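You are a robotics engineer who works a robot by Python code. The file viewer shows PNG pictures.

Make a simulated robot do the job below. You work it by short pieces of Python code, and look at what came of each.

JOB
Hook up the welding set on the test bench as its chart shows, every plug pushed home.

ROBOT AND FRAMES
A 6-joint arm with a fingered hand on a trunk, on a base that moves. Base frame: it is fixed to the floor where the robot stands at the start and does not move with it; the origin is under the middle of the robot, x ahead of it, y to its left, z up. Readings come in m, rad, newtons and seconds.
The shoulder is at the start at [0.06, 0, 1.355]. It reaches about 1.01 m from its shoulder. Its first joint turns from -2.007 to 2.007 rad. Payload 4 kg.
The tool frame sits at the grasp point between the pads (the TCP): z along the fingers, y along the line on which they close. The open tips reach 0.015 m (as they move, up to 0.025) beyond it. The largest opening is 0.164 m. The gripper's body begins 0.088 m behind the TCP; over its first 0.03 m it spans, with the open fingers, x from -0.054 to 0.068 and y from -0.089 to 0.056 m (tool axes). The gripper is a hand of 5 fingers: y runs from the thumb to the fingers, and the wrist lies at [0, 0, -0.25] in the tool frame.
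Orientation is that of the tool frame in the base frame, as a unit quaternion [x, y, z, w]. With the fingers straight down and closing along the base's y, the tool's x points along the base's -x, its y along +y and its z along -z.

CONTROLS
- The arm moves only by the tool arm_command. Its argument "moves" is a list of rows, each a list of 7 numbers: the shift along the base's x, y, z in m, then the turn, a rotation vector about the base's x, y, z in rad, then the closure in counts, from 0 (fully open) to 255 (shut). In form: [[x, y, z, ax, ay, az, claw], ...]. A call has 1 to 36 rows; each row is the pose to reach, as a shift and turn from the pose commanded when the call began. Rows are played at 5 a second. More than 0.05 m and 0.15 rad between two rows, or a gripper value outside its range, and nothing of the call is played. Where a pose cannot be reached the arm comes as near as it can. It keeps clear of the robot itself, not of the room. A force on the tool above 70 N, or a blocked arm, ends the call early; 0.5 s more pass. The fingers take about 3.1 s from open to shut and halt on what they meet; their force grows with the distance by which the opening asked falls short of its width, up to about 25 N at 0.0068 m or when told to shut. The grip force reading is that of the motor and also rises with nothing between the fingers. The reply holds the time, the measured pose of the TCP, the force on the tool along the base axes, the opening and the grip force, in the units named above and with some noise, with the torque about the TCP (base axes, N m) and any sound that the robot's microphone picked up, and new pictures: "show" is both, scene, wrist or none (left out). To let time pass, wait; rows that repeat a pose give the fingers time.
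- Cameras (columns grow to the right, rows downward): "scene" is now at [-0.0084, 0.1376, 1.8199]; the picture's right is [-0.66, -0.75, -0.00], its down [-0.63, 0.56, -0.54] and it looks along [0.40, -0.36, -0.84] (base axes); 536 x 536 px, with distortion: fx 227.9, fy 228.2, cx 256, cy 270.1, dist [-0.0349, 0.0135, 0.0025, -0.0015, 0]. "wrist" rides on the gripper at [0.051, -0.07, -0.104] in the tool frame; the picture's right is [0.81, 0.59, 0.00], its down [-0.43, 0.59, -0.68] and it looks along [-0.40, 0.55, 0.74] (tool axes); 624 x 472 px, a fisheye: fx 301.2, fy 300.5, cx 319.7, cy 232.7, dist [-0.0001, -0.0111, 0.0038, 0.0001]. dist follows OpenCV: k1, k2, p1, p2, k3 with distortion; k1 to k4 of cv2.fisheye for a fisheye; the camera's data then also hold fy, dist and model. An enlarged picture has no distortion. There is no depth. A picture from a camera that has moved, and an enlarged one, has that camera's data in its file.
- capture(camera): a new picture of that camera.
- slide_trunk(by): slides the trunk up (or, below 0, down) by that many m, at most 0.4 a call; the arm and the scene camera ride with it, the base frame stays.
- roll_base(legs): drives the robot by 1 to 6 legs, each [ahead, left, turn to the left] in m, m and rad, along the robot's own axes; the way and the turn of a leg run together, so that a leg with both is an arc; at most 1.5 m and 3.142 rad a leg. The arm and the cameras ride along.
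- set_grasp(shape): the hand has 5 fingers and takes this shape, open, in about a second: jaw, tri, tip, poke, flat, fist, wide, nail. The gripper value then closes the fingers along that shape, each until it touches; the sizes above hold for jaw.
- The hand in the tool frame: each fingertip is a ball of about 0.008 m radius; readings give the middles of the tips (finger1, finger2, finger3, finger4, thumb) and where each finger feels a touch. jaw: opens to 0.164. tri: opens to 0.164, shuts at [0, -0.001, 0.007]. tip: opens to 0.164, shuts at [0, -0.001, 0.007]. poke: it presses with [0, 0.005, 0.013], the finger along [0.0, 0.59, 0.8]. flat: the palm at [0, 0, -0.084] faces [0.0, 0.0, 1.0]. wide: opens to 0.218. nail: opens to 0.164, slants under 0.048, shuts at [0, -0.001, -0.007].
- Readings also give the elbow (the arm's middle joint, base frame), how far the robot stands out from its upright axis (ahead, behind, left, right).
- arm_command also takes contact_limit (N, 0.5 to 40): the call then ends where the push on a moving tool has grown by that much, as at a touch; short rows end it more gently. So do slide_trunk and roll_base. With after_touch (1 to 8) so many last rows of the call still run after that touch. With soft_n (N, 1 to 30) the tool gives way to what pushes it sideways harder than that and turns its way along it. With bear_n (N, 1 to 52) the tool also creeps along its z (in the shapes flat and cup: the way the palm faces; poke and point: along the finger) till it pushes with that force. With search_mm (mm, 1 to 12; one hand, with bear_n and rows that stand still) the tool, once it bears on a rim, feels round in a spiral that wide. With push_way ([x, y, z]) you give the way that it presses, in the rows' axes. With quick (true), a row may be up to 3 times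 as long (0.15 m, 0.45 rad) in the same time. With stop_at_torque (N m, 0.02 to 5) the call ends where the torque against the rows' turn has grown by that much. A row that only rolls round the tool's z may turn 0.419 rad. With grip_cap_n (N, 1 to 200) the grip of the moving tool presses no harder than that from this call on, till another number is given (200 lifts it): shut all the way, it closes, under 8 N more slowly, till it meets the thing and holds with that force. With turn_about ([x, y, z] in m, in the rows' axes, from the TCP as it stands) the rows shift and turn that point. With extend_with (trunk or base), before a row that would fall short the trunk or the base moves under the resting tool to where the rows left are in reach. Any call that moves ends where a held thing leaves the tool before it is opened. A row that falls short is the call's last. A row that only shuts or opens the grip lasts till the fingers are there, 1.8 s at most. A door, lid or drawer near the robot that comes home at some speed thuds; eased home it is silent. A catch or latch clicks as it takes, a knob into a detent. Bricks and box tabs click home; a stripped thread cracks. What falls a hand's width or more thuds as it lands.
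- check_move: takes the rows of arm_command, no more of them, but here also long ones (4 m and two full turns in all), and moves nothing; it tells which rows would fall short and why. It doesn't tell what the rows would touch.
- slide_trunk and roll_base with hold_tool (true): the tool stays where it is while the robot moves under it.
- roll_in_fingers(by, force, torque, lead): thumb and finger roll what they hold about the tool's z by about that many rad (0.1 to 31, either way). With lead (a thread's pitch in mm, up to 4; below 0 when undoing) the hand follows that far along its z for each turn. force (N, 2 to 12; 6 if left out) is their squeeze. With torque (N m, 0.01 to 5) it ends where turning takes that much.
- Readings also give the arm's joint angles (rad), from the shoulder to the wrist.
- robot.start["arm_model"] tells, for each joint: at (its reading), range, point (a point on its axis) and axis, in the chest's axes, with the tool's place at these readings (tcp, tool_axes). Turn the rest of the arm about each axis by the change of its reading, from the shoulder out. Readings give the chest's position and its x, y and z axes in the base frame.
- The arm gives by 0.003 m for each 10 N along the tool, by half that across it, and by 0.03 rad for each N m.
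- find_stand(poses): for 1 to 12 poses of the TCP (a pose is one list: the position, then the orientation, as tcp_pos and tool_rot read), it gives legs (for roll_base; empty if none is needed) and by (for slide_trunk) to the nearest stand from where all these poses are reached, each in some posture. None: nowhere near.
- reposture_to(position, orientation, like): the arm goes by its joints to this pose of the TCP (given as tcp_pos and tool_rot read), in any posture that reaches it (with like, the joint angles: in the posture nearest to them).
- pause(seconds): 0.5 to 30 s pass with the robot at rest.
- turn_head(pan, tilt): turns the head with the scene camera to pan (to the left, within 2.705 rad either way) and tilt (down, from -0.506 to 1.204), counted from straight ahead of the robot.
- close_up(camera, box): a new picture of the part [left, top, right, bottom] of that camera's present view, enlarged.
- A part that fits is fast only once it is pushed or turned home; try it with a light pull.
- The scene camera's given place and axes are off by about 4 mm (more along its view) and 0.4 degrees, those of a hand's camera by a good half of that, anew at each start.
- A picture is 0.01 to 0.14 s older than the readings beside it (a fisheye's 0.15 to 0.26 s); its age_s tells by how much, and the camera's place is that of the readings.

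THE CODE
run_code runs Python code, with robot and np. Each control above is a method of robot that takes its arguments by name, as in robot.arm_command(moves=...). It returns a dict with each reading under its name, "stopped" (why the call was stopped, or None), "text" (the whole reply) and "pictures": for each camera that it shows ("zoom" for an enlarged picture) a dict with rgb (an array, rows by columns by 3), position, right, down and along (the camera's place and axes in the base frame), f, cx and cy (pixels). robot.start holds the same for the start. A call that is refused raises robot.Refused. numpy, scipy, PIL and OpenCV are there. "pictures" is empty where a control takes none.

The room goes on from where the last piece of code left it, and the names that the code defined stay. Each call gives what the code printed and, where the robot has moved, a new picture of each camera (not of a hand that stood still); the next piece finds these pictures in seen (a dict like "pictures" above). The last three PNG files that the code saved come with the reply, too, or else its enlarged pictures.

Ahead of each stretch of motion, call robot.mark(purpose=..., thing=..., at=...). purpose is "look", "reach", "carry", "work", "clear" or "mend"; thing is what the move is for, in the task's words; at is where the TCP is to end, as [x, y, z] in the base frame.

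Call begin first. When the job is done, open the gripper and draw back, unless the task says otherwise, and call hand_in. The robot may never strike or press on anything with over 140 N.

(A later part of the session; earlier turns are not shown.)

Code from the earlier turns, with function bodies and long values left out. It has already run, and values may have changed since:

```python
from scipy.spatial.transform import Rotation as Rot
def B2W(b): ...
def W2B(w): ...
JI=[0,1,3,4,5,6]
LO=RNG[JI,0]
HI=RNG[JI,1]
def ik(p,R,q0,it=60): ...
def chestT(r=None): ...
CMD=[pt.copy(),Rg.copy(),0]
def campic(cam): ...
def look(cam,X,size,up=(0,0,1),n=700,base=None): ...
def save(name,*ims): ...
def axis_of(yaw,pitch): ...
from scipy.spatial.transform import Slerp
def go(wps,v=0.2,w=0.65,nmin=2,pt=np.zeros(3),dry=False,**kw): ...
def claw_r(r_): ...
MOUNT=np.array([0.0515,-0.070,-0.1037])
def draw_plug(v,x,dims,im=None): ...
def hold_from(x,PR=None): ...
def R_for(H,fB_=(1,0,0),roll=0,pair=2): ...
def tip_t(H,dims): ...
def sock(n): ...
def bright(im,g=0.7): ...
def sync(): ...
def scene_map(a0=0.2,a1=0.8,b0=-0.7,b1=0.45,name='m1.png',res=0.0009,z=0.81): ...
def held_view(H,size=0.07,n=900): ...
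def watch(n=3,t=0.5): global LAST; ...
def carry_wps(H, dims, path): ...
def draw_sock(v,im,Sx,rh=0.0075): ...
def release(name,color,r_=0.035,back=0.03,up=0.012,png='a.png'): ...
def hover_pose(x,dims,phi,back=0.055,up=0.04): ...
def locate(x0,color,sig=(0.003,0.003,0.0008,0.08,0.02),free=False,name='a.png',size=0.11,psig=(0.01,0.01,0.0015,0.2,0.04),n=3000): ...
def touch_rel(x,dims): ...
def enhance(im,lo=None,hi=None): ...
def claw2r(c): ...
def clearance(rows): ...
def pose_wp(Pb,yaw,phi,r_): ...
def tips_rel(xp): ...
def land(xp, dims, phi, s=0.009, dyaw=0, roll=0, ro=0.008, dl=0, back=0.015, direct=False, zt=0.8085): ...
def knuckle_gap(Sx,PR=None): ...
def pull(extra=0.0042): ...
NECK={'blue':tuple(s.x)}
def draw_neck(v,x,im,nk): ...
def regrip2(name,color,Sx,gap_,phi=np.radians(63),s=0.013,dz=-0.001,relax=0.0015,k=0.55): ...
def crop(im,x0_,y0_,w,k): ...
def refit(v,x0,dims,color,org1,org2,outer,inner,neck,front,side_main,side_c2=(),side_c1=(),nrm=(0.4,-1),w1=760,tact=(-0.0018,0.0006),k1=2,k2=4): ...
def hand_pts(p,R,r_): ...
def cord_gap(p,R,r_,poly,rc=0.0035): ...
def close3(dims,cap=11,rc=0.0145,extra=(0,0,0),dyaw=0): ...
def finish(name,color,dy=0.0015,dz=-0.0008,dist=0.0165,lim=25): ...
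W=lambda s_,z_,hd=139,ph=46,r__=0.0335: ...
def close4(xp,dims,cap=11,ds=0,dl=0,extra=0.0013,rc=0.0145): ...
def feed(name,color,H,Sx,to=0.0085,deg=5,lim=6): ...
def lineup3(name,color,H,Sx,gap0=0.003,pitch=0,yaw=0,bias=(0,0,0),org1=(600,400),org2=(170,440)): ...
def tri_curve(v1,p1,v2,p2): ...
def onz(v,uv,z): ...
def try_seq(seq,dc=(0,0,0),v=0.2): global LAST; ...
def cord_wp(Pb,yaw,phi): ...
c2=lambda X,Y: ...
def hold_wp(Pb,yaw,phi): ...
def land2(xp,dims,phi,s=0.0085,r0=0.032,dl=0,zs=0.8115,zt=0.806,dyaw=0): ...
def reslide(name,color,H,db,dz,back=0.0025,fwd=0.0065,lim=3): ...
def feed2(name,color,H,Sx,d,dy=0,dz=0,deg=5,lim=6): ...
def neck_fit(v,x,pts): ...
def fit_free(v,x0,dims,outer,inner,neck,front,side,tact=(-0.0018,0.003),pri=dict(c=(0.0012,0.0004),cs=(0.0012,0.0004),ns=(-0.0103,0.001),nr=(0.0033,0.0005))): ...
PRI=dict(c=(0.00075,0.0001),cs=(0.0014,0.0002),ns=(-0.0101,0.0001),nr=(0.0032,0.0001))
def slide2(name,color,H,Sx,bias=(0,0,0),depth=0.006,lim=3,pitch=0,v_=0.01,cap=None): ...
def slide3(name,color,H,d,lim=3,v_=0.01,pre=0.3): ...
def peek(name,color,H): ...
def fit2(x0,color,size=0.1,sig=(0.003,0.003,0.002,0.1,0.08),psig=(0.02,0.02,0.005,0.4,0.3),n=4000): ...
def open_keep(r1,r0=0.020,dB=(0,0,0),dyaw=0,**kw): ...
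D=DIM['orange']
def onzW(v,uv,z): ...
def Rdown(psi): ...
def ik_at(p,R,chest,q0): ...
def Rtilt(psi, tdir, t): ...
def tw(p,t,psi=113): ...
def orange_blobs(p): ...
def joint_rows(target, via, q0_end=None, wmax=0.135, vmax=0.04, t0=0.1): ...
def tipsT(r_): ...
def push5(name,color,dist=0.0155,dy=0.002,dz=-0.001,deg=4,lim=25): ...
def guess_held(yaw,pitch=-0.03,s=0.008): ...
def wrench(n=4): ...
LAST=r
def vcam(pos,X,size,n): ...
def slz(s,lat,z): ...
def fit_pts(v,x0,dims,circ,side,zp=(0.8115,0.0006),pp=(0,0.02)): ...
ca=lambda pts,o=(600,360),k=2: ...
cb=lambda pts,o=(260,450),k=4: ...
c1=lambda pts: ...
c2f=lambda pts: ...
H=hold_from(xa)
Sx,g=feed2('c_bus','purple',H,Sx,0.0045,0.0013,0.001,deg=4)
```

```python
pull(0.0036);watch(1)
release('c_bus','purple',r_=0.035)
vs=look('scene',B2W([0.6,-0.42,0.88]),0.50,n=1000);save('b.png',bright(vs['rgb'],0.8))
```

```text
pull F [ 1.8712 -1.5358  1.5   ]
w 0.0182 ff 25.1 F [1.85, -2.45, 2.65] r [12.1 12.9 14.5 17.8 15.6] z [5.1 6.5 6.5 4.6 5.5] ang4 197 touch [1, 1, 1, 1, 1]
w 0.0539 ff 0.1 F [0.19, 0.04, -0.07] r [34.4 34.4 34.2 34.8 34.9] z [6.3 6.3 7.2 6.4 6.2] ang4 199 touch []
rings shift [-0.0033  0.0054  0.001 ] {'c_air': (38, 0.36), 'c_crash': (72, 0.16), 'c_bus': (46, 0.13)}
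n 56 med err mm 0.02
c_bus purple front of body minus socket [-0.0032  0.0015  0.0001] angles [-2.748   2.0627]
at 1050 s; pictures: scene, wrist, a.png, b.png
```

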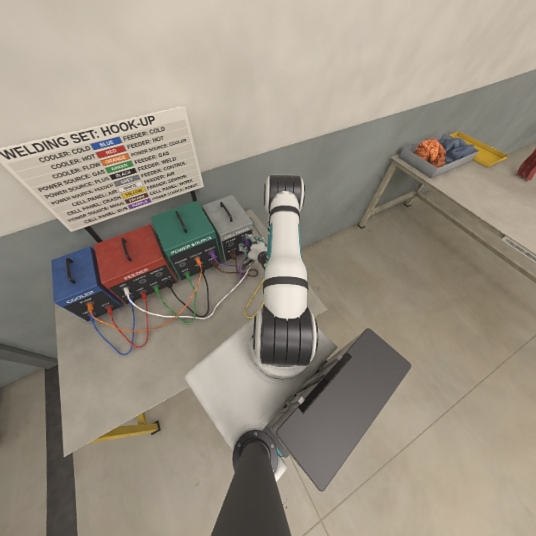

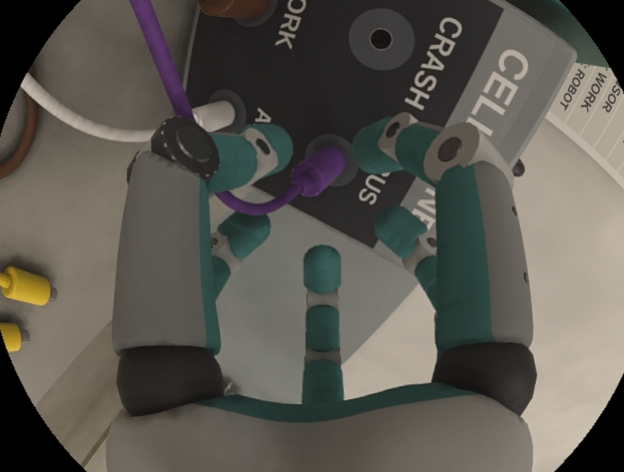

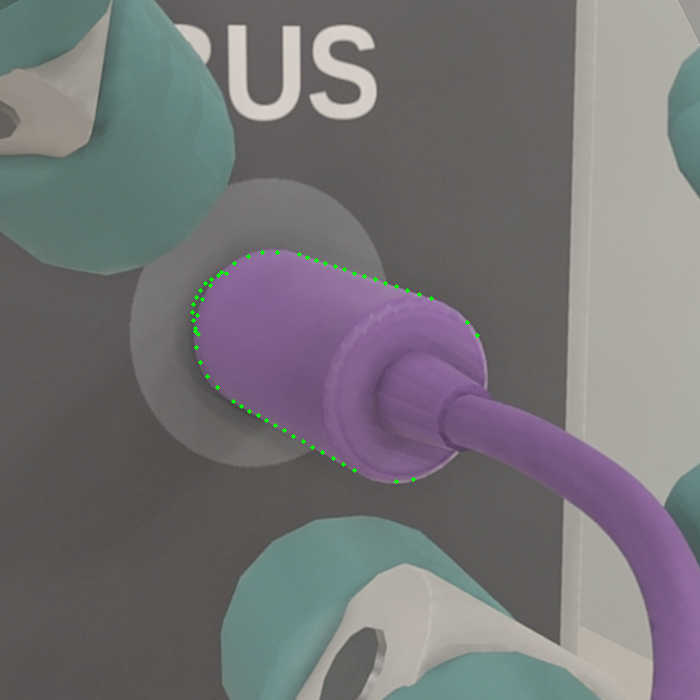

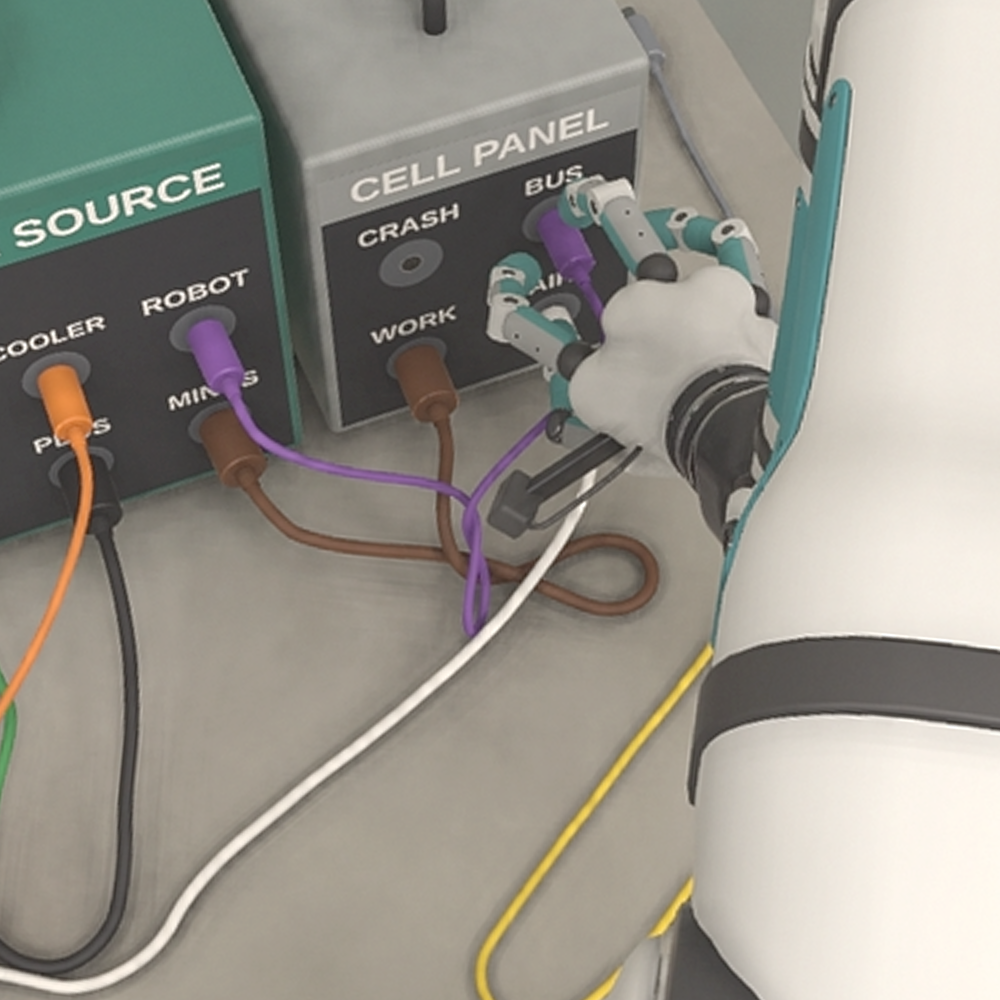

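```python
y0=np.radians(-58);f=W2B(axis_of(y0,0))
x1,v=locate(np.r_[np.array([0.562,-0.573,0.811])-0.017*f,y0,0],'yellow',sig=(0.006,0.006,0.0008,0.12,0.02),size=0.13)
scene_map(0.2,1.03,-0.72,0.1,'b.png')
```

```text
n 65 med err mm 0.02
yellow [ 0.5494 -0.5489  0.813 ] [-58.8798  -0.3313] [0.0093 0.034  0.005  0.0115]
at 1050 s; pictures: a.png, b.png
```

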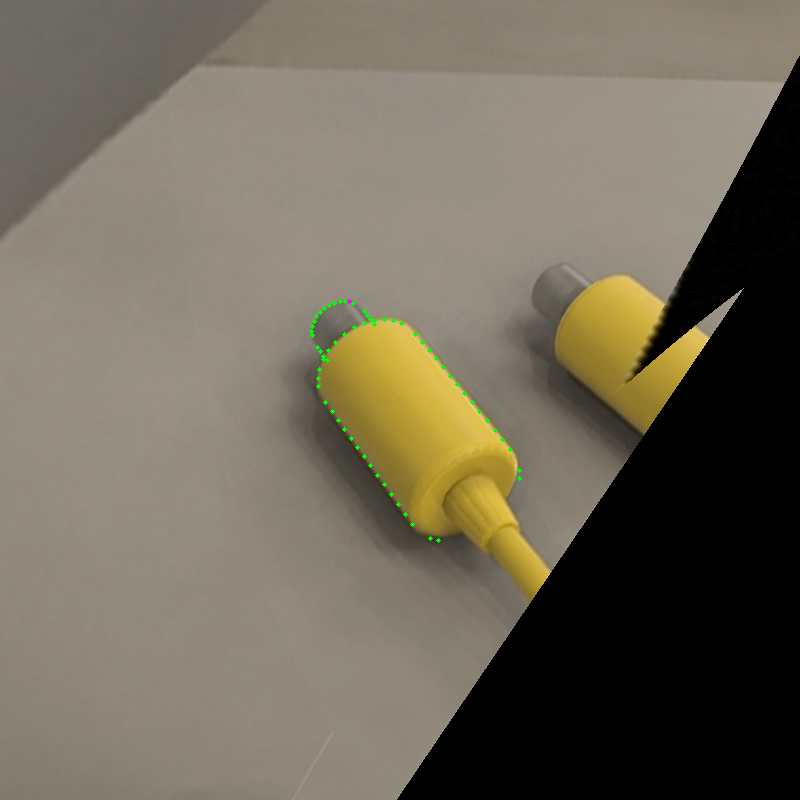

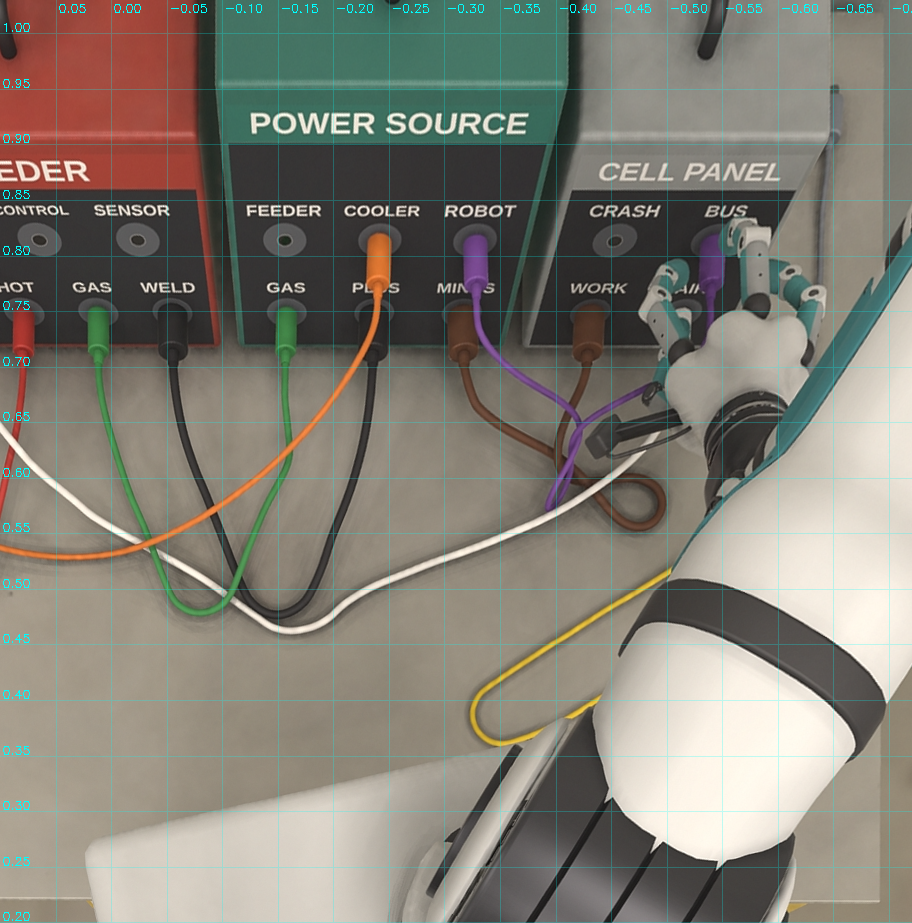

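```python
cam=W2B(campic('wrist')['position']);k=(cam[2]-0.8093)/(cam[2]-x1[2]);xy1=np.r_[cam+(x1[:3]-cam)*k,x1[3],0];print(xy1)
purp=[[0.672,-0.494,0.936],[0.645,-0.494,0.925],[0.625,-0.47,0.905],[0.60,-0.39,0.88],[0.57,-0.37,0.81]]
whit=[[0.672,-0.495,0.855],[0.63,-0.485,0.84],[0.58,-0.42,0.82],[0.55,-0.35,0.805]]
sync();P0=CMD[0].copy()
hp=hover_pose(xy1,D,np.radians(46),back=0.04,up=0.04)
Rm=Slerp([0,1],Rot.from_matrix([CMD[1],hp[1]]))(0.2).as_matrix()
wps=[(P0+B2W([-0.05,-0.008,0.012]),Rm,claw_r(0.036)),((P0+B2W([-0.05,-0.008,0.012])+hp[0])/2+B2W([-0.02,0,0.015]),Slerp([0,1],Rot.from_matrix([CMD[1],hp[1]]))(0.65).as_matrix(),hp[2]),hp]
rows=go(wps,v=0.15,w=0.65,dry=True);print(clearance(rows).min(0))
print([(cord_gap(CMD[0]+r_[:3],Rot.from_rotvec(r_[3:6]).as_matrix()@CMD[1],claw2r(r_[6]),purp)[0],cord_gap(CMD[0]+r_[:3],Rot.from_rotvec(r_[3:6]).as_matrix()@CMD[1],claw2r(r_[6]),whit)[0]) for r_ in rows])
g=pose_wp([0.555,-0.56,0.808],-59,46,0.034);print(W2B(g[0]+g[1]@MOUNT),cord_gap(g[0],g[1],0.034,purp),cord_gap(g[0],g[1],0.034,whit))
c,Rc=chestT()
for hd in (-59,-75,-90,-100):
    g=pose_wp([0.51,-0.5,0.808],hd,46,0.034);q,e=ik(Rc.T@(g[0]-c),Rc.T@g[1],np.array(LAST['joint angles'])[JI]);print(hd,q,e,np.minimum(q-LO,HI-q).min(),W2B(g[0]+g[1]@MOUNT),cord_gap(g[0],g[1],0.034,purp))
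```

```text
[ 0.5493 -0.5523  0.8093 -1.0276  0.    ]
rows 10 maxerr 9.933762436680991e-06 margins [1.1866 1.4384 0.4178 2.1303 0.1997 2.2543] min|q6| 0.8538051195527095 end [ 0.4726  1.2669  1.9438  0.7321 -0.8538  0.6949]
[0.0378 0.035 ]
[(np.float64(0.9), np.float64(65.2)), (np.float64(10.1), np.float64(77.9)), (np.float64(26.4), np.float64(85.8)), (np.float64(37.9), np.float64(87.8)), (np.float64(44.5), np.float64(87.0)), (np.float64(45.5), np.float64(84.3)), (np.float64(43.7), np.float64(78.1)), (np.float64(40.4), np.float64(68.9)), (np.float64(32.8), np.float64(59.5)), (np.float64(30.2), np.float64(54.0))]
[ 0.5854 -0.4498  0.8857] (np.float64(0.4), 'cam') (np.float64(37.2), 'cam')
-59 [ 0.4205  1.3884  1.9004  0.7391 -0.9078  0.7685] 3.396209043292893e-09 0.5058953789599069 [ 0.5404 -0.3898  0.8857] (np.float64(30.6), 'cam')
-75 [ 0.3504  1.3878  1.8048  1.1347 -0.8234  0.6951] 5.043954176146307e-06 0.5903179900931731 [ 0.5696 -0.4024  0.8857] (np.float64(0.9), 'cam')
-90 [ 0.3236  1.399   1.6902  1.5183 -0.7983  0.558 ] 7.098341714790678e-06 0.6154429257574624 [ 0.5928 -0.4212  0.8857] (np.float64(-18.9), 'cam')
-100 [ 0.3227  1.4139  1.6036  1.7605 -0.8183  0.4606] 6.870337837171975e-08 0.5954165834302247 [ 0.6052 -0.4367  0.8857] (np.float64(-21.6), 'cam')
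at 1050 s; pictures: none, as the robot has not moved
```

```python
robot.mark(purpose='reach',thing='yellow plug',at=[float(c) for c in pose_wp([0.553,-0.558,0.808],-59,46,0.034)[0]])
r=go(wps,v=0.15,w=0.65,quiet=True,grip_cap_n=200);watch(1)
xp,v=locate(np.r_[xy1[:2],0.811,xy1[3],0],'yellow')
```

```text
w 0.0551 ff 0.1 F [-0.18, 0.19, -0.1] r [35.2 34.8 34.2 36.1 34.9] z [6.9 6.7 7.2 7.3 6.2] ang4 198 touch []
n 55 med err mm 0.04
yellow [ 0.553  -0.5485  0.8143] [-58.7431   0.2838] [0.0093 0.034  0.005  0.0115]
at 1053 s; pictures: scene, wrist, a.png
```

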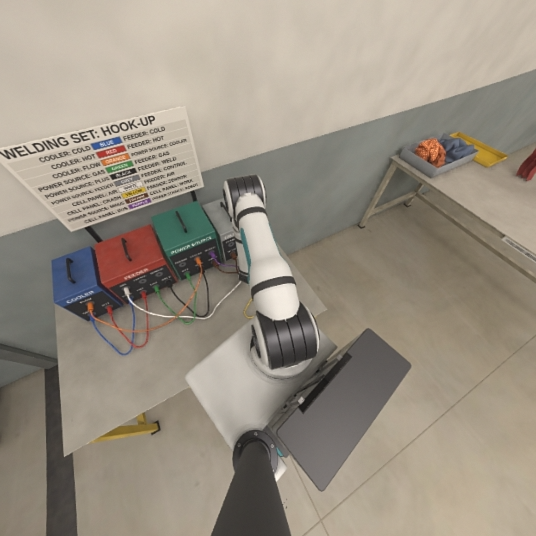

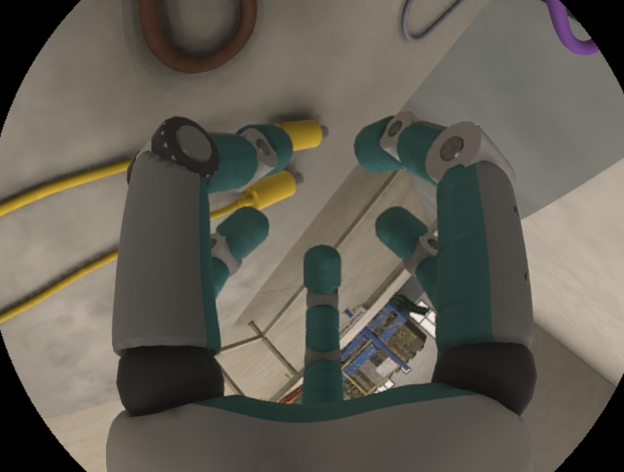

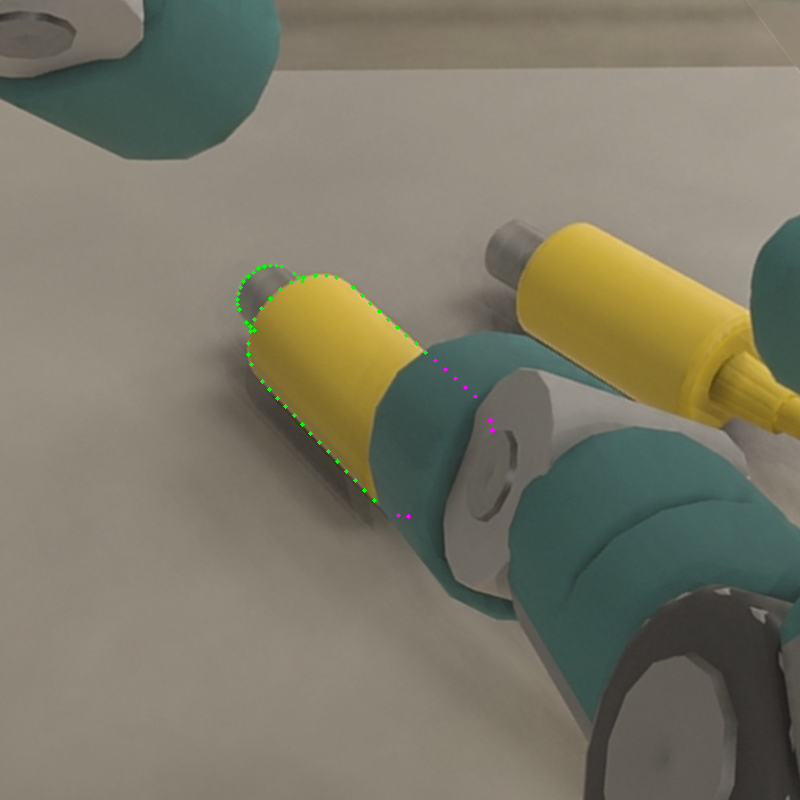

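```python
xp,v=locate(np.r_[0.5527,-0.552,0.8115,xp[3],0],'yellow',sig=(.002,.002,.0003,.05,.01),psig=(.01,.01,.0004,.3,.02))
f=W2B(axis_of(xp[3],0));l=np.array([-f[1],f[0],0])
xp2,v2=locate(np.r_[xp[:3]-0.042*l-0.006*f,xp[3],0],'yellow',sig=(.005,.005,.0003,.08,.01),psig=(.01,.01,.0004,.3,.02),name='b.png')
print('P2 rel',(xp2[:3]-xp[:3])@f,(xp2[:3]-xp[:3])@l)
land(xp,D,np.radians(46),s=0.010,ro=0.005,zt=0.8075)
watch(1)
xq,v=locate(np.r_[xp[:2],0.8105,xp[3],0],'yellow',size=0.09,sig=(.003,.003,.0005,.1,.01),psig=(.01,.01,.0008,.3,.02));tips_rel(xq)
```

```text
n 55 med err mm 0.06
yellow [ 0.5533 -0.5511  0.8123] [-58.7721   0.7663] [0.0093 0.034  0.005  0.0115]
n 52 med err mm 0.03
yellow [ 0.5109 -0.567   0.8125] [-51.0372   0.2926] [0.0093 0.034  0.005  0.0115]
P2 rel -0.008354567069390886 -0.044438062383587836
STOPPED stopped in row 4: the force on the tool changed by as much as was asked; the commanded pose now lies on the row's line, as far along as the tool got
tips (s,l,z) [[9.2, -22.8, 809.9], [9.2, 15.0, 809.7]] r [32.4 32.5 32.8 31.8 32.3] F [-0.3, 0.3, 2.0] touch z [None, None, None, np.float64(800.3), np.float64(800.3)]
w 0.0482 ff 0.0 F [0.0, 0.41, 1.87] r [32.4 32.5 32.8 32.8 32.1] z [7.3 7.4 6.7 6.9 7.7] ang4 197 touch [0, 0, 0, 1, 1]
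n 51 med err mm 0.04
yellow [ 0.5516 -0.5561  0.8108] [-57.7722   0.0073] [0.0093 0.034  0.005  0.0115]
tips (s,l,z) [[6.8, -21.0, 808.8], [8.0, 17.1, 808.4]] r [32.4 32.5 32.8 32.8 32.1] F [0.6, 0.7, 2.5] touch z [None, None, None, np.float64(799.7), np.float64(799.0)]
at 1057 s; pictures: scene, wrist, b.png, a.png
```

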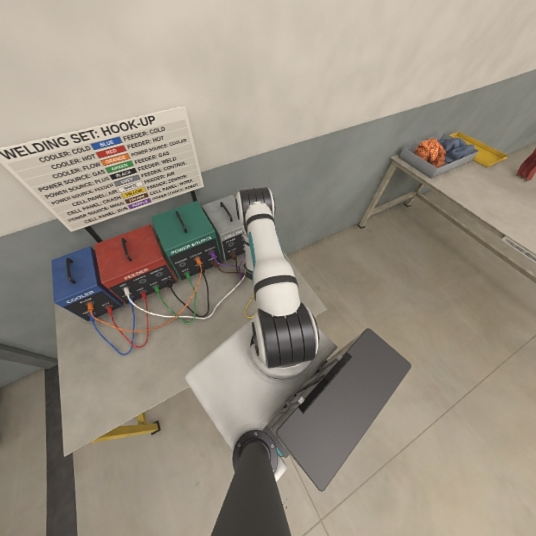

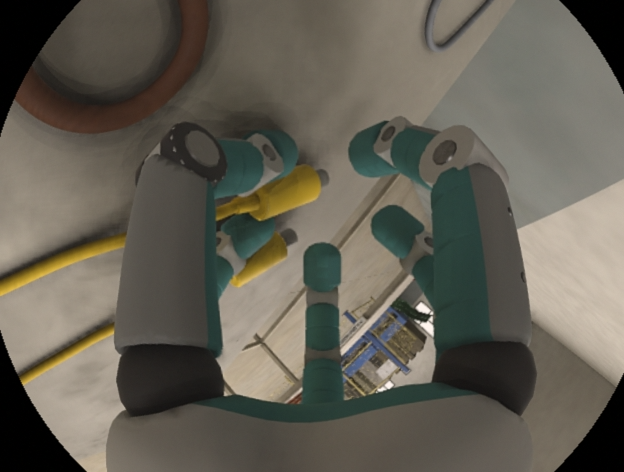

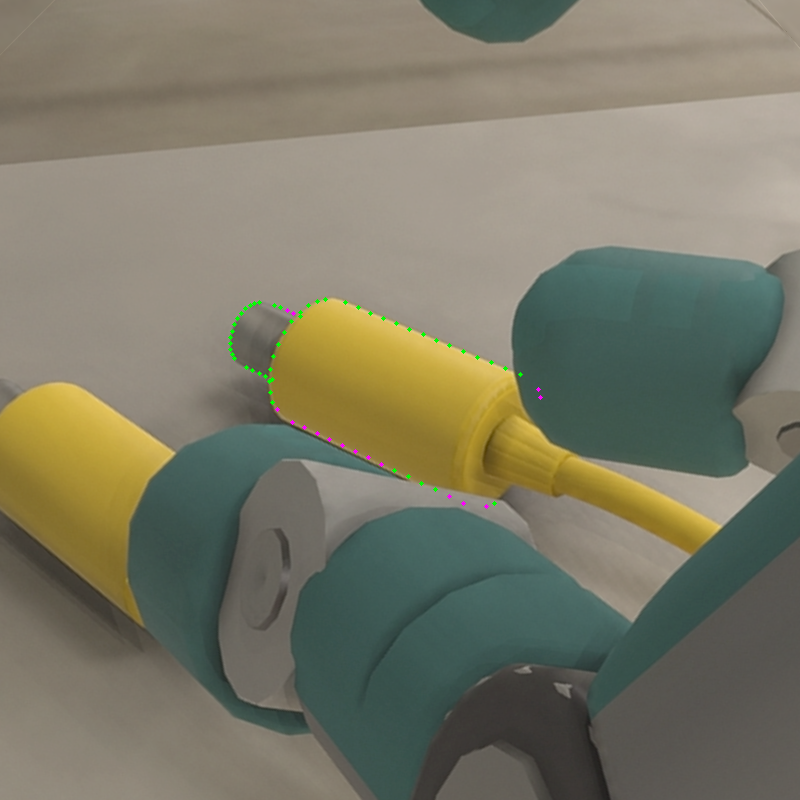

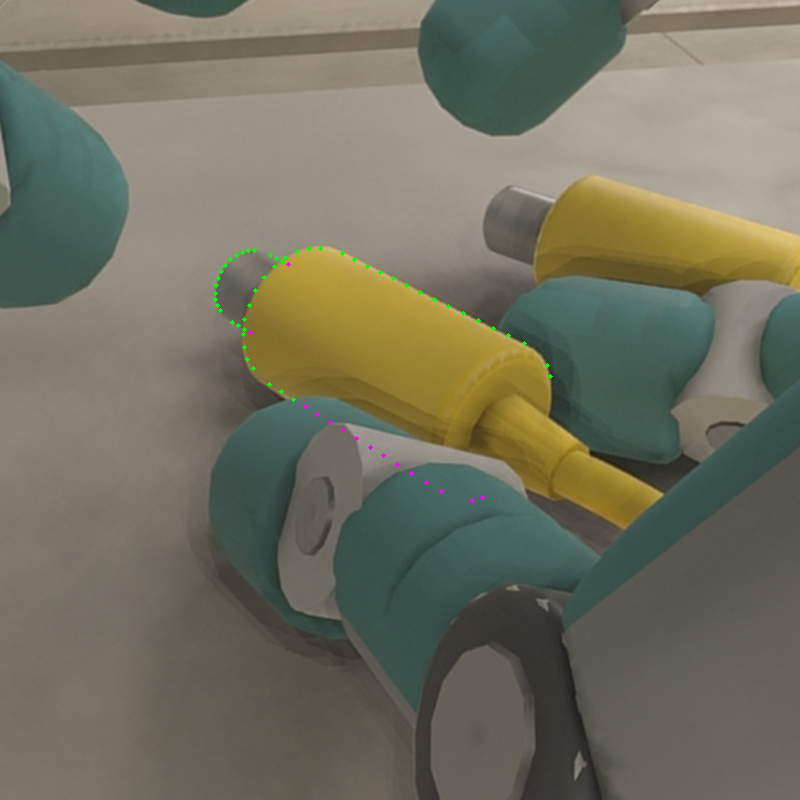

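```python
close4(xq,D,cap=11,ds=-0.002,dl=0.0,extra=0.001)
x0=guess_held(xq[3]);H=hold_from(x0);v,x0=held_view(H,size=0.06,n=1000);E=enhance(v['rgb']);save('a.png',draw_plug(v,x0,D,E));save('b.png',crop(E,600,400,380,2),crop(E,200,440,190,4))
```

```text
w 0.0297 ff 7.8 F [-0.15, 0.7, 0.1] r [ 9.3 10.3 10.  22.3 23. ] z [2.1 2.  2.8 3.9 4.8] ang4 184 touch [0, 0, 0, 1, 1]
tips (s,l,z) [[10.3, -18.0, 811.8], [8.2, 12.5, 808.0]] r [ 9.3 10.3 10.  22.3 23. ] F [-0.1, -0.8, -0.4] touch z [None, None, None, np.float64(810.5), np.float64(809.7)]
at 1059 s; pictures: scene, wrist, a.png, b.png
```

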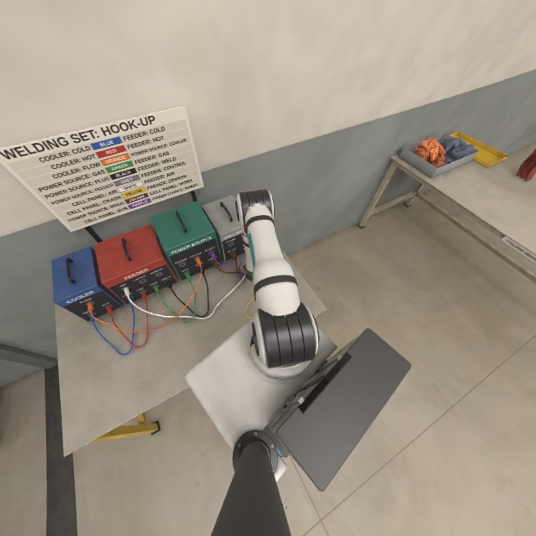

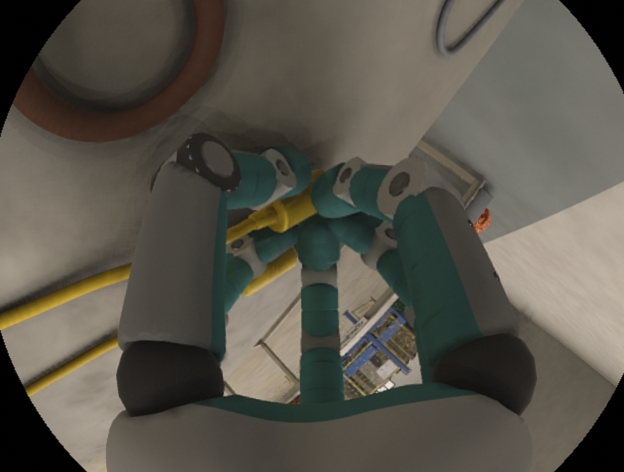

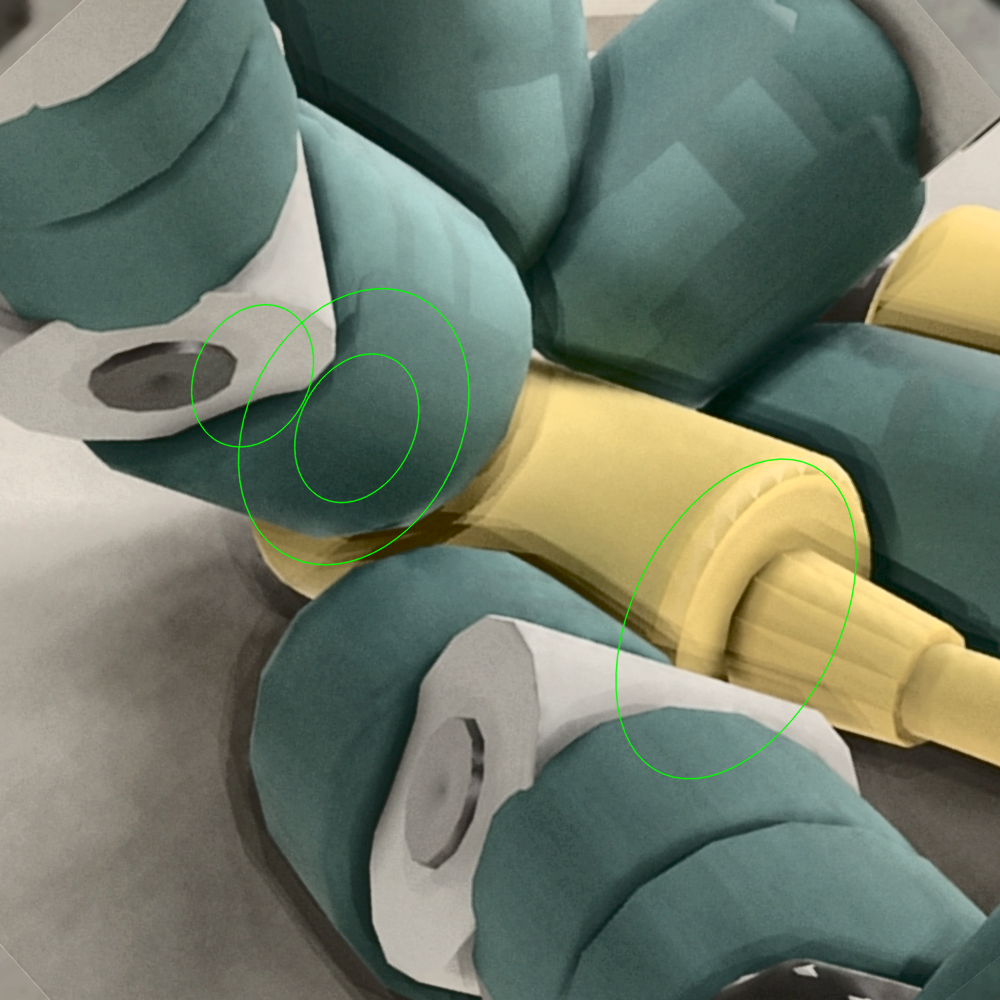

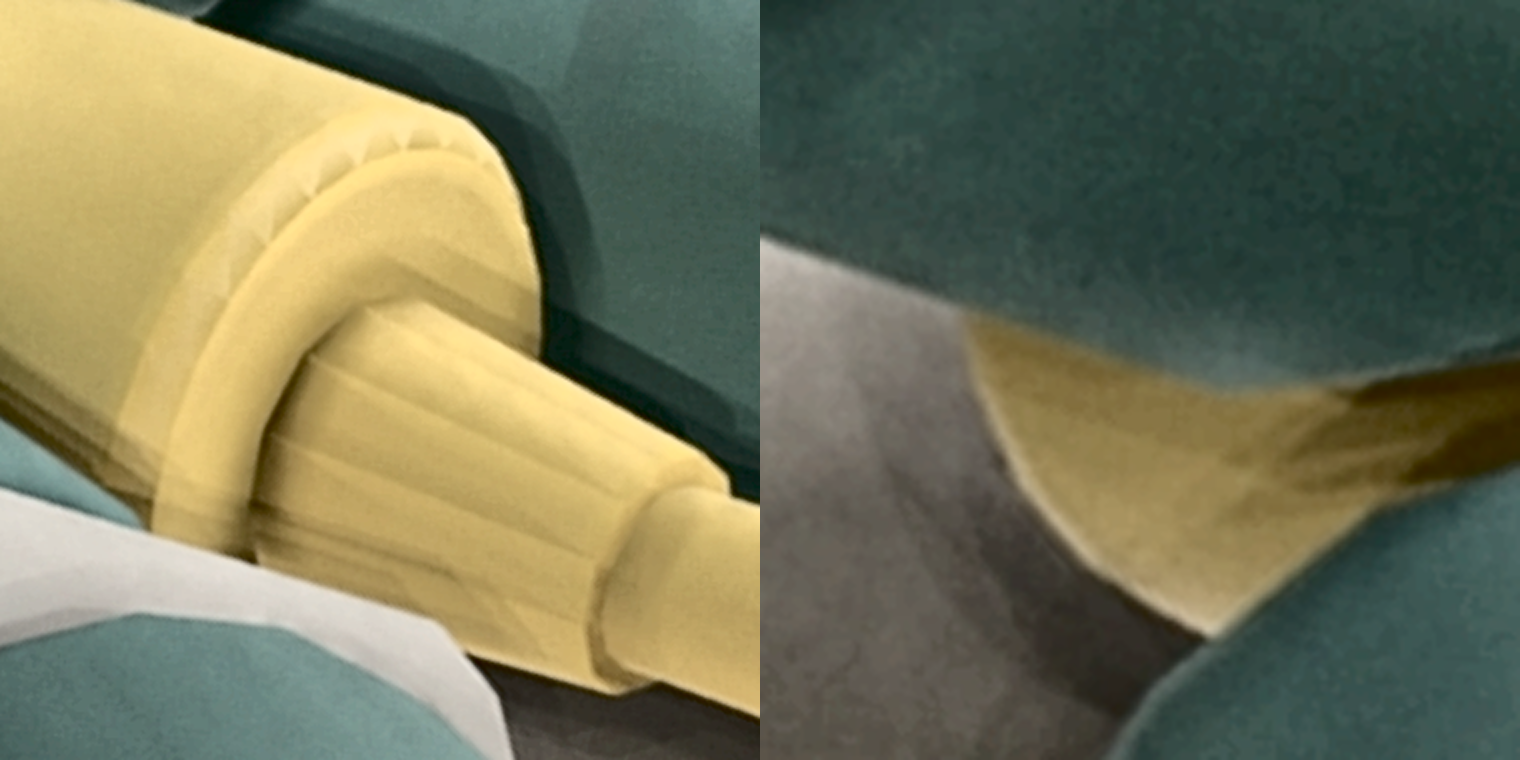

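```python
Sx=sock('f_sensor')+np.array([-0.0015,0.004,0.0015])
xa,sh=fit_free(v,x0,D,c1([(370,110),(300,142),(235,202),(172,290),(125,395)]),c1([(500,160),(527,215),(540,285),(350,170),(275,238),(215,325),(170,430),(153,520)]),c1([(690,455),(650,485),(610,540),(587,605),(590,665),(618,692)]),c2f([(965,325),(985,410),(1030,500),(1090,565)]),c1([(210,22),(320,65),(430,105)])+c2f([(1140,598),(1200,633)]),tact=(-0.003,0.001),pri=PRI)
touch_rel(xa,D);H=hold_from(xa);print(NECK.get('yellow'))
sync()
wps=carry_wps(H,D,[([0.545,-0.545,0.84],-56,0),([0.52,-0.47,0.93],-40,0),([0.53,-0.30,0.975],-15,0),([0.57,-0.11,0.965],0,2),(Sx+[-0.0635,0,-0.003],0,4)])
rows=go(wps,v=0.12,w=0.45,pt=H[0],dry=True);print(clearance(rows).min(0))
oran=[[0.672,-0.229,0.936],[0.63,-0.22,0.925],[0.56,-0.14,0.885],[0.49,0.0,0.85],[0.48,0.08,0.845]]
print([(float(cord_gap(CMD[0]+r_[:3],Rot.from_rotvec(r_[3:6]).as_matrix()@CMD[1],0.02,purp)[0]),float(cord_gap(CMD[0]+r_[:3],Rot.from_rotvec(r_[3:6]).as_matrix()@CMD[1],0.02,oran)[0])) for r_ in rows])
```

```text
rms 0.75 sd [0.0002 0.0007 0.0004 0.0094 0.0072 0.0001 0.0002 0.0001 0.0001] shape [ 0.77  1.21 -9.97  3.25]
plug [ 0.5516 -0.5548  0.8129] [-52.7059  -2.5516] tips s [20.9 26.3 19.9  9.8 10.6] radial [13.1 19.5 17.8 19.7 11.8] phi_eff 48
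tip-S [-0.1363 -0.5538 -0.1256]
tips (s,l,u) [[20.9, 5.7, 11.8], [26.3, -3.7, 19.1], [19.9, -13.5, 11.7], [9.8, -19.7, -0.7], [10.6, 10.9, -4.4]]
touch (s,l,u) [None, None, None, [10.3, -14.3, -2.0], [11.4, 5.4, -2.7]]
(-0.0101, 0.0032)
rows 28 maxerr 1.9017422578120255e-06 margins [1.4189 1.2707 0.1977 1.9932 0.3915 2.2531] min|q6| 0.777999889656036 end [-0.4143  1.1709  1.7647  0.8691 -0.778   0.4336]
[0.0049 0.0174]
[(2.8, 196.6), (3.4, 189.7), (22.7, 178.3), (38.7, 168.5), (49.9, 161.0), (58.5, 155.9), (66.9, 152.6), (73.7, 149.9), (79.3, 147.8), (84.1, 146.9), (88.6, 146.9), (96.8, 137.0), (105.5, 122.7), (115.2, 106.6), (127.4, 93.2), (142.1, 81.1), (159.3, 72.2), (176.3, 63.2), (194.7, 58.3), (213.2, 56.6), (229.9, 55.7), (243.2, 56.5), (255.1, 59.5), (266.4, 60.9), (277.5, 59.2), (288.9, 64.3), (297.9, 73.4), (301.7, 78.0)]
at 1059 s; pictures: none, as the robot has not moved
```

```python
robot.mark(purpose='carry',thing='yellow plug to FEEDER: SENSOR',at=[float(c) for c in wps[-1][0]])
r=go(wps,v=0.12,w=0.45,pt=H[0],quiet=True);watch(2)
dS=np.array([-0.0015,0.004,0.0015])
Sx,v,x0=peek('f_sensor','yellow',H)
scene_map(0.3,0.85,-0.72,0.15,'c.png');
```

```text
w 0.0302 ff 7.6 F [0.06, 0.03, -0.04] r [ 9.3 10.3  8.5 22.5 23. ] z [2.1 2.  1.7 4.7 4.8] ang4 186 touch [0, 0, 0, 1, 1]
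w 0.0302 ff 7.8 F [-0.22, -0.04, -0.27] r [ 9.3 10.3  8.5 22.5 23. ] z [2.1 2.  1.7 4.7 4.8] ang4 186 touch [0, 0, 0, 1, 1]
w 0.0302 ff 7.4 F [0.1, -0.38, -0.06] r [ 9.3 10.3  8.5 22.5 23. ] z [2.1 2.  1.7 4.7 4.8] ang4 186 touch [0, 0, 0, 1, 1]
rings shift [-0.0006  0.0048  0.0023] {'f_gas': (57, 0.1), 'f_weld': (34, 0.07), 'f_control': (72, 0.31)}
own ring [-0.0009  0.0046  0.0024] [(34, 0.04)]
tip-S if unmoved in hand [-0.0172  0.0034  0.0015] finger gaps [31.  24.  33.3 41.2 40.1] phi 52.2
at 1067 s; pictures: scene, wrist, a.png, b.png, c.png
```

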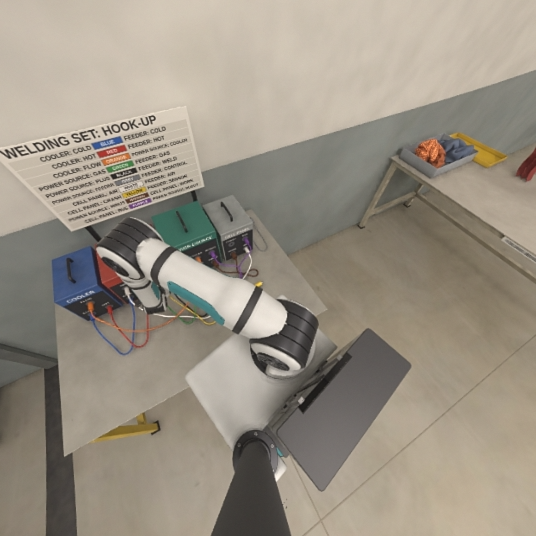

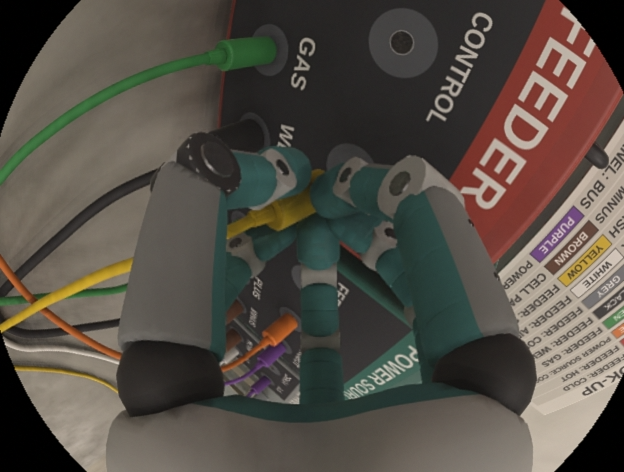

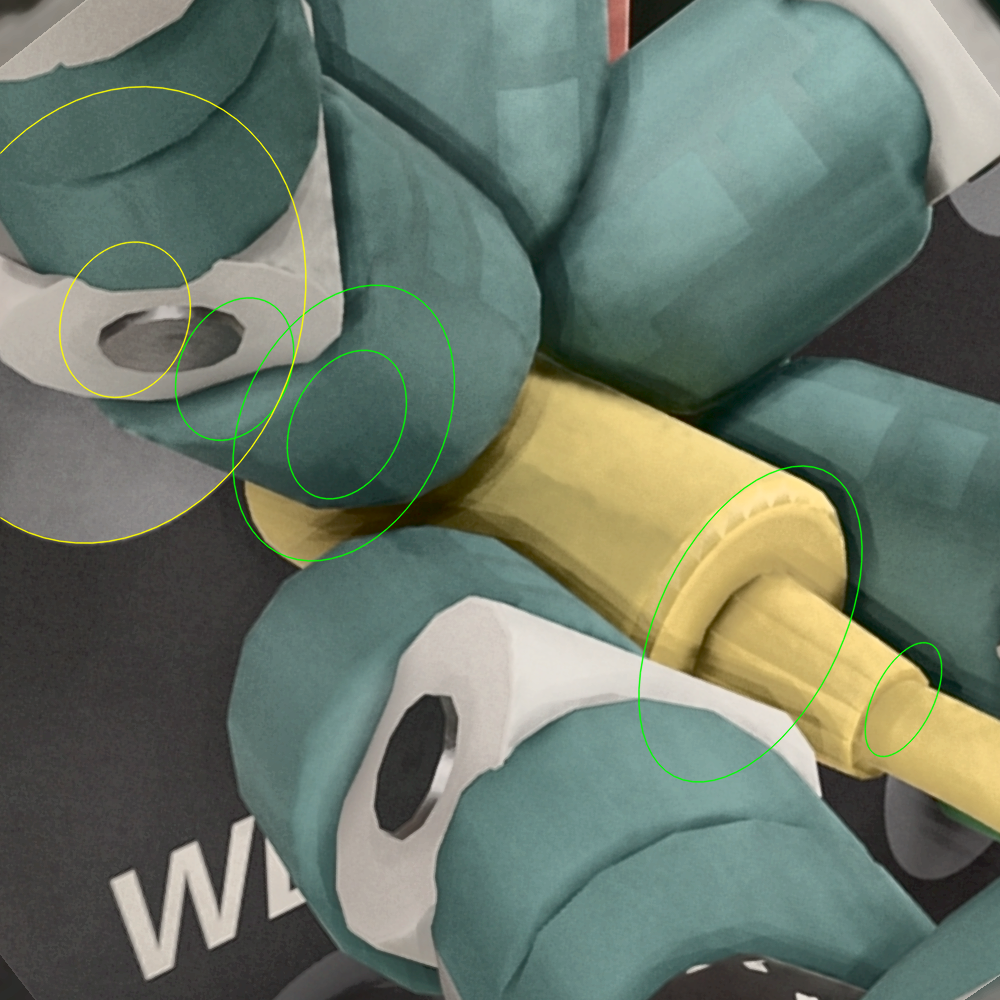

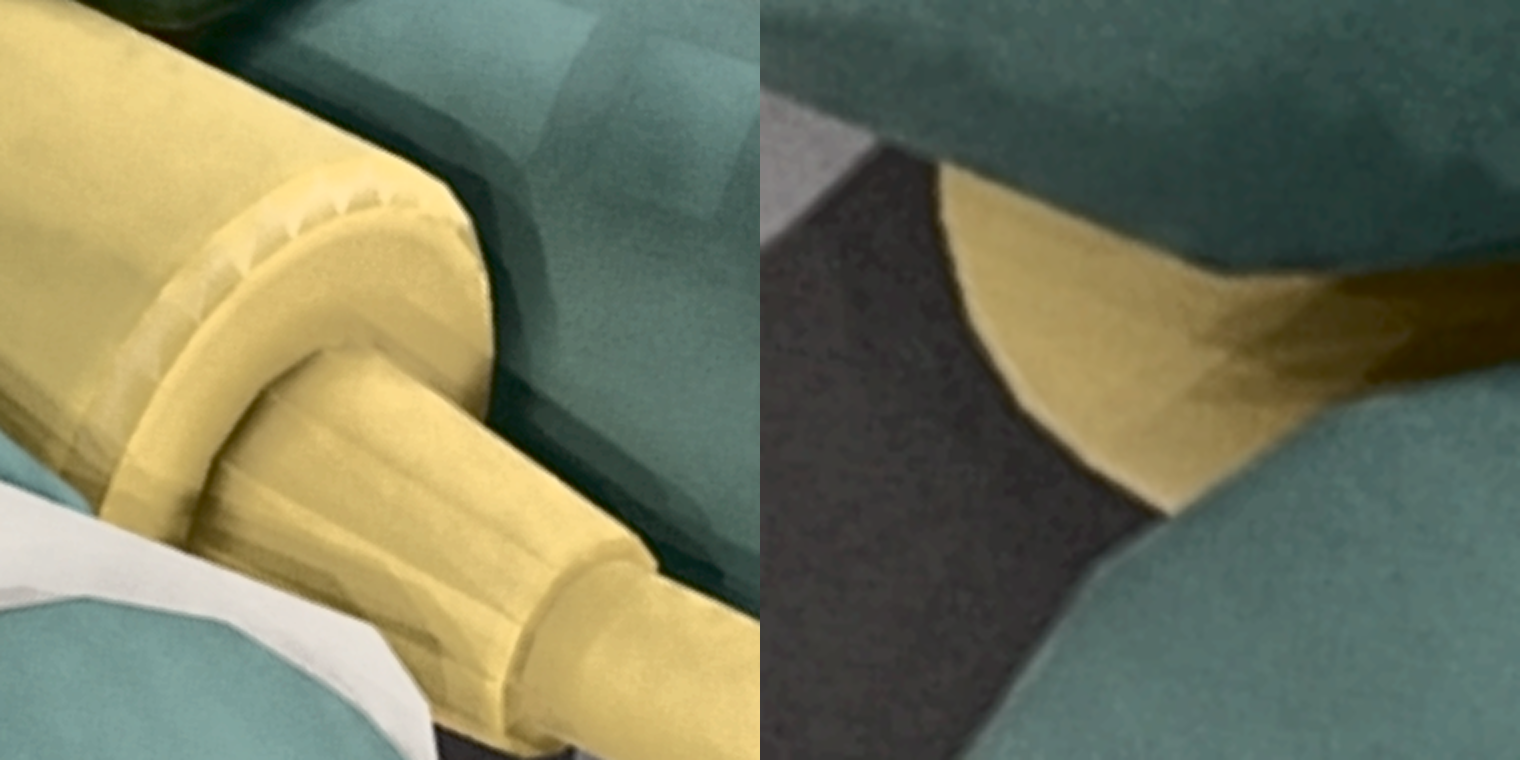

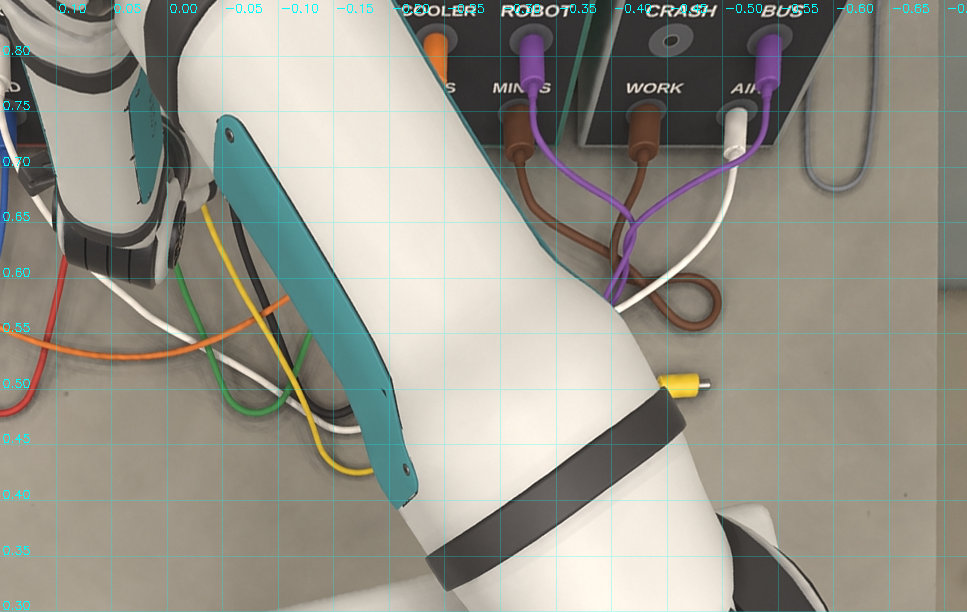

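```python
xa,sh=fit_free(v,x0,D,c1([(350,160),(280,187),(215,237),(140,320),(85,420)]),c1([(470,225),(490,290),(494,370),(330,222),(255,270),(185,350),(130,445),(102,510)]),c1([(615,530),(570,550),(525,605),(498,675),(500,735),(530,757)]),c2f([(940,180),(947,260),(975,340),(1020,405),(1090,468)]),c1([(120,10),(260,88),(400,160)])+c2f([(1125,488),(1160,511)]),tact=(-0.003,0.001),pri=PRI)
touch_rel(xa,D);H=hold_from(xa);save('a.png',draw_sock(v,draw_neck(v,xa,draw_plug(v,xa,D,enhance(v['rgb'])),NECK['yellow']),Sx,0.0058))
for pt_ in (4,6,8,10,12):
    Ri=R_for(H,W2B(axis_of(0,np.radians(pt_))));print(pt_,knuckle_gap(Sx,(B2W(Sx)-Ri@tip_t(H,D),Ri)))
```

```text
rms 1.23 sd [0.0005 0.0005 0.0003 0.0091 0.007  0.0001 0.0002 0.0002 0.0001] shape [ 0.78  1.19 -9.63  3.3 ]
plug [ 0.6536 -0.0328  0.9346] [-0.5104  5.8389] tips s [21.2 27.  19.2  9.9 10.4] radial [13.4 19.7 17.3 19.4 11.3] phi_eff 46
tip-S [-0.0172  0.0034  0.0019]
tips (s,l,u) [[21.2, 5.7, 12.1], [27.0, -3.5, 19.4], [19.2, -11.9, 12.5], [9.9, -19.3, -0.9], [10.4, 10.6, -3.9]]
touch (s,l,u) [None, None, None, [9.9, -13.9, -2.0], [10.1, 4.6, -4.3]]
4 [13.5  5.6 15.6 24.  23.2]
6 [13.9  6.8 16.  23.8 23. ]
8 [14.2  8.  16.3 23.6 22.7]
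10 [14.5  9.2 16.6 23.4 22.4]
12 [14.7 10.4 16.8 23.1 22. ]
at 1067 s; pictures: a.png
```

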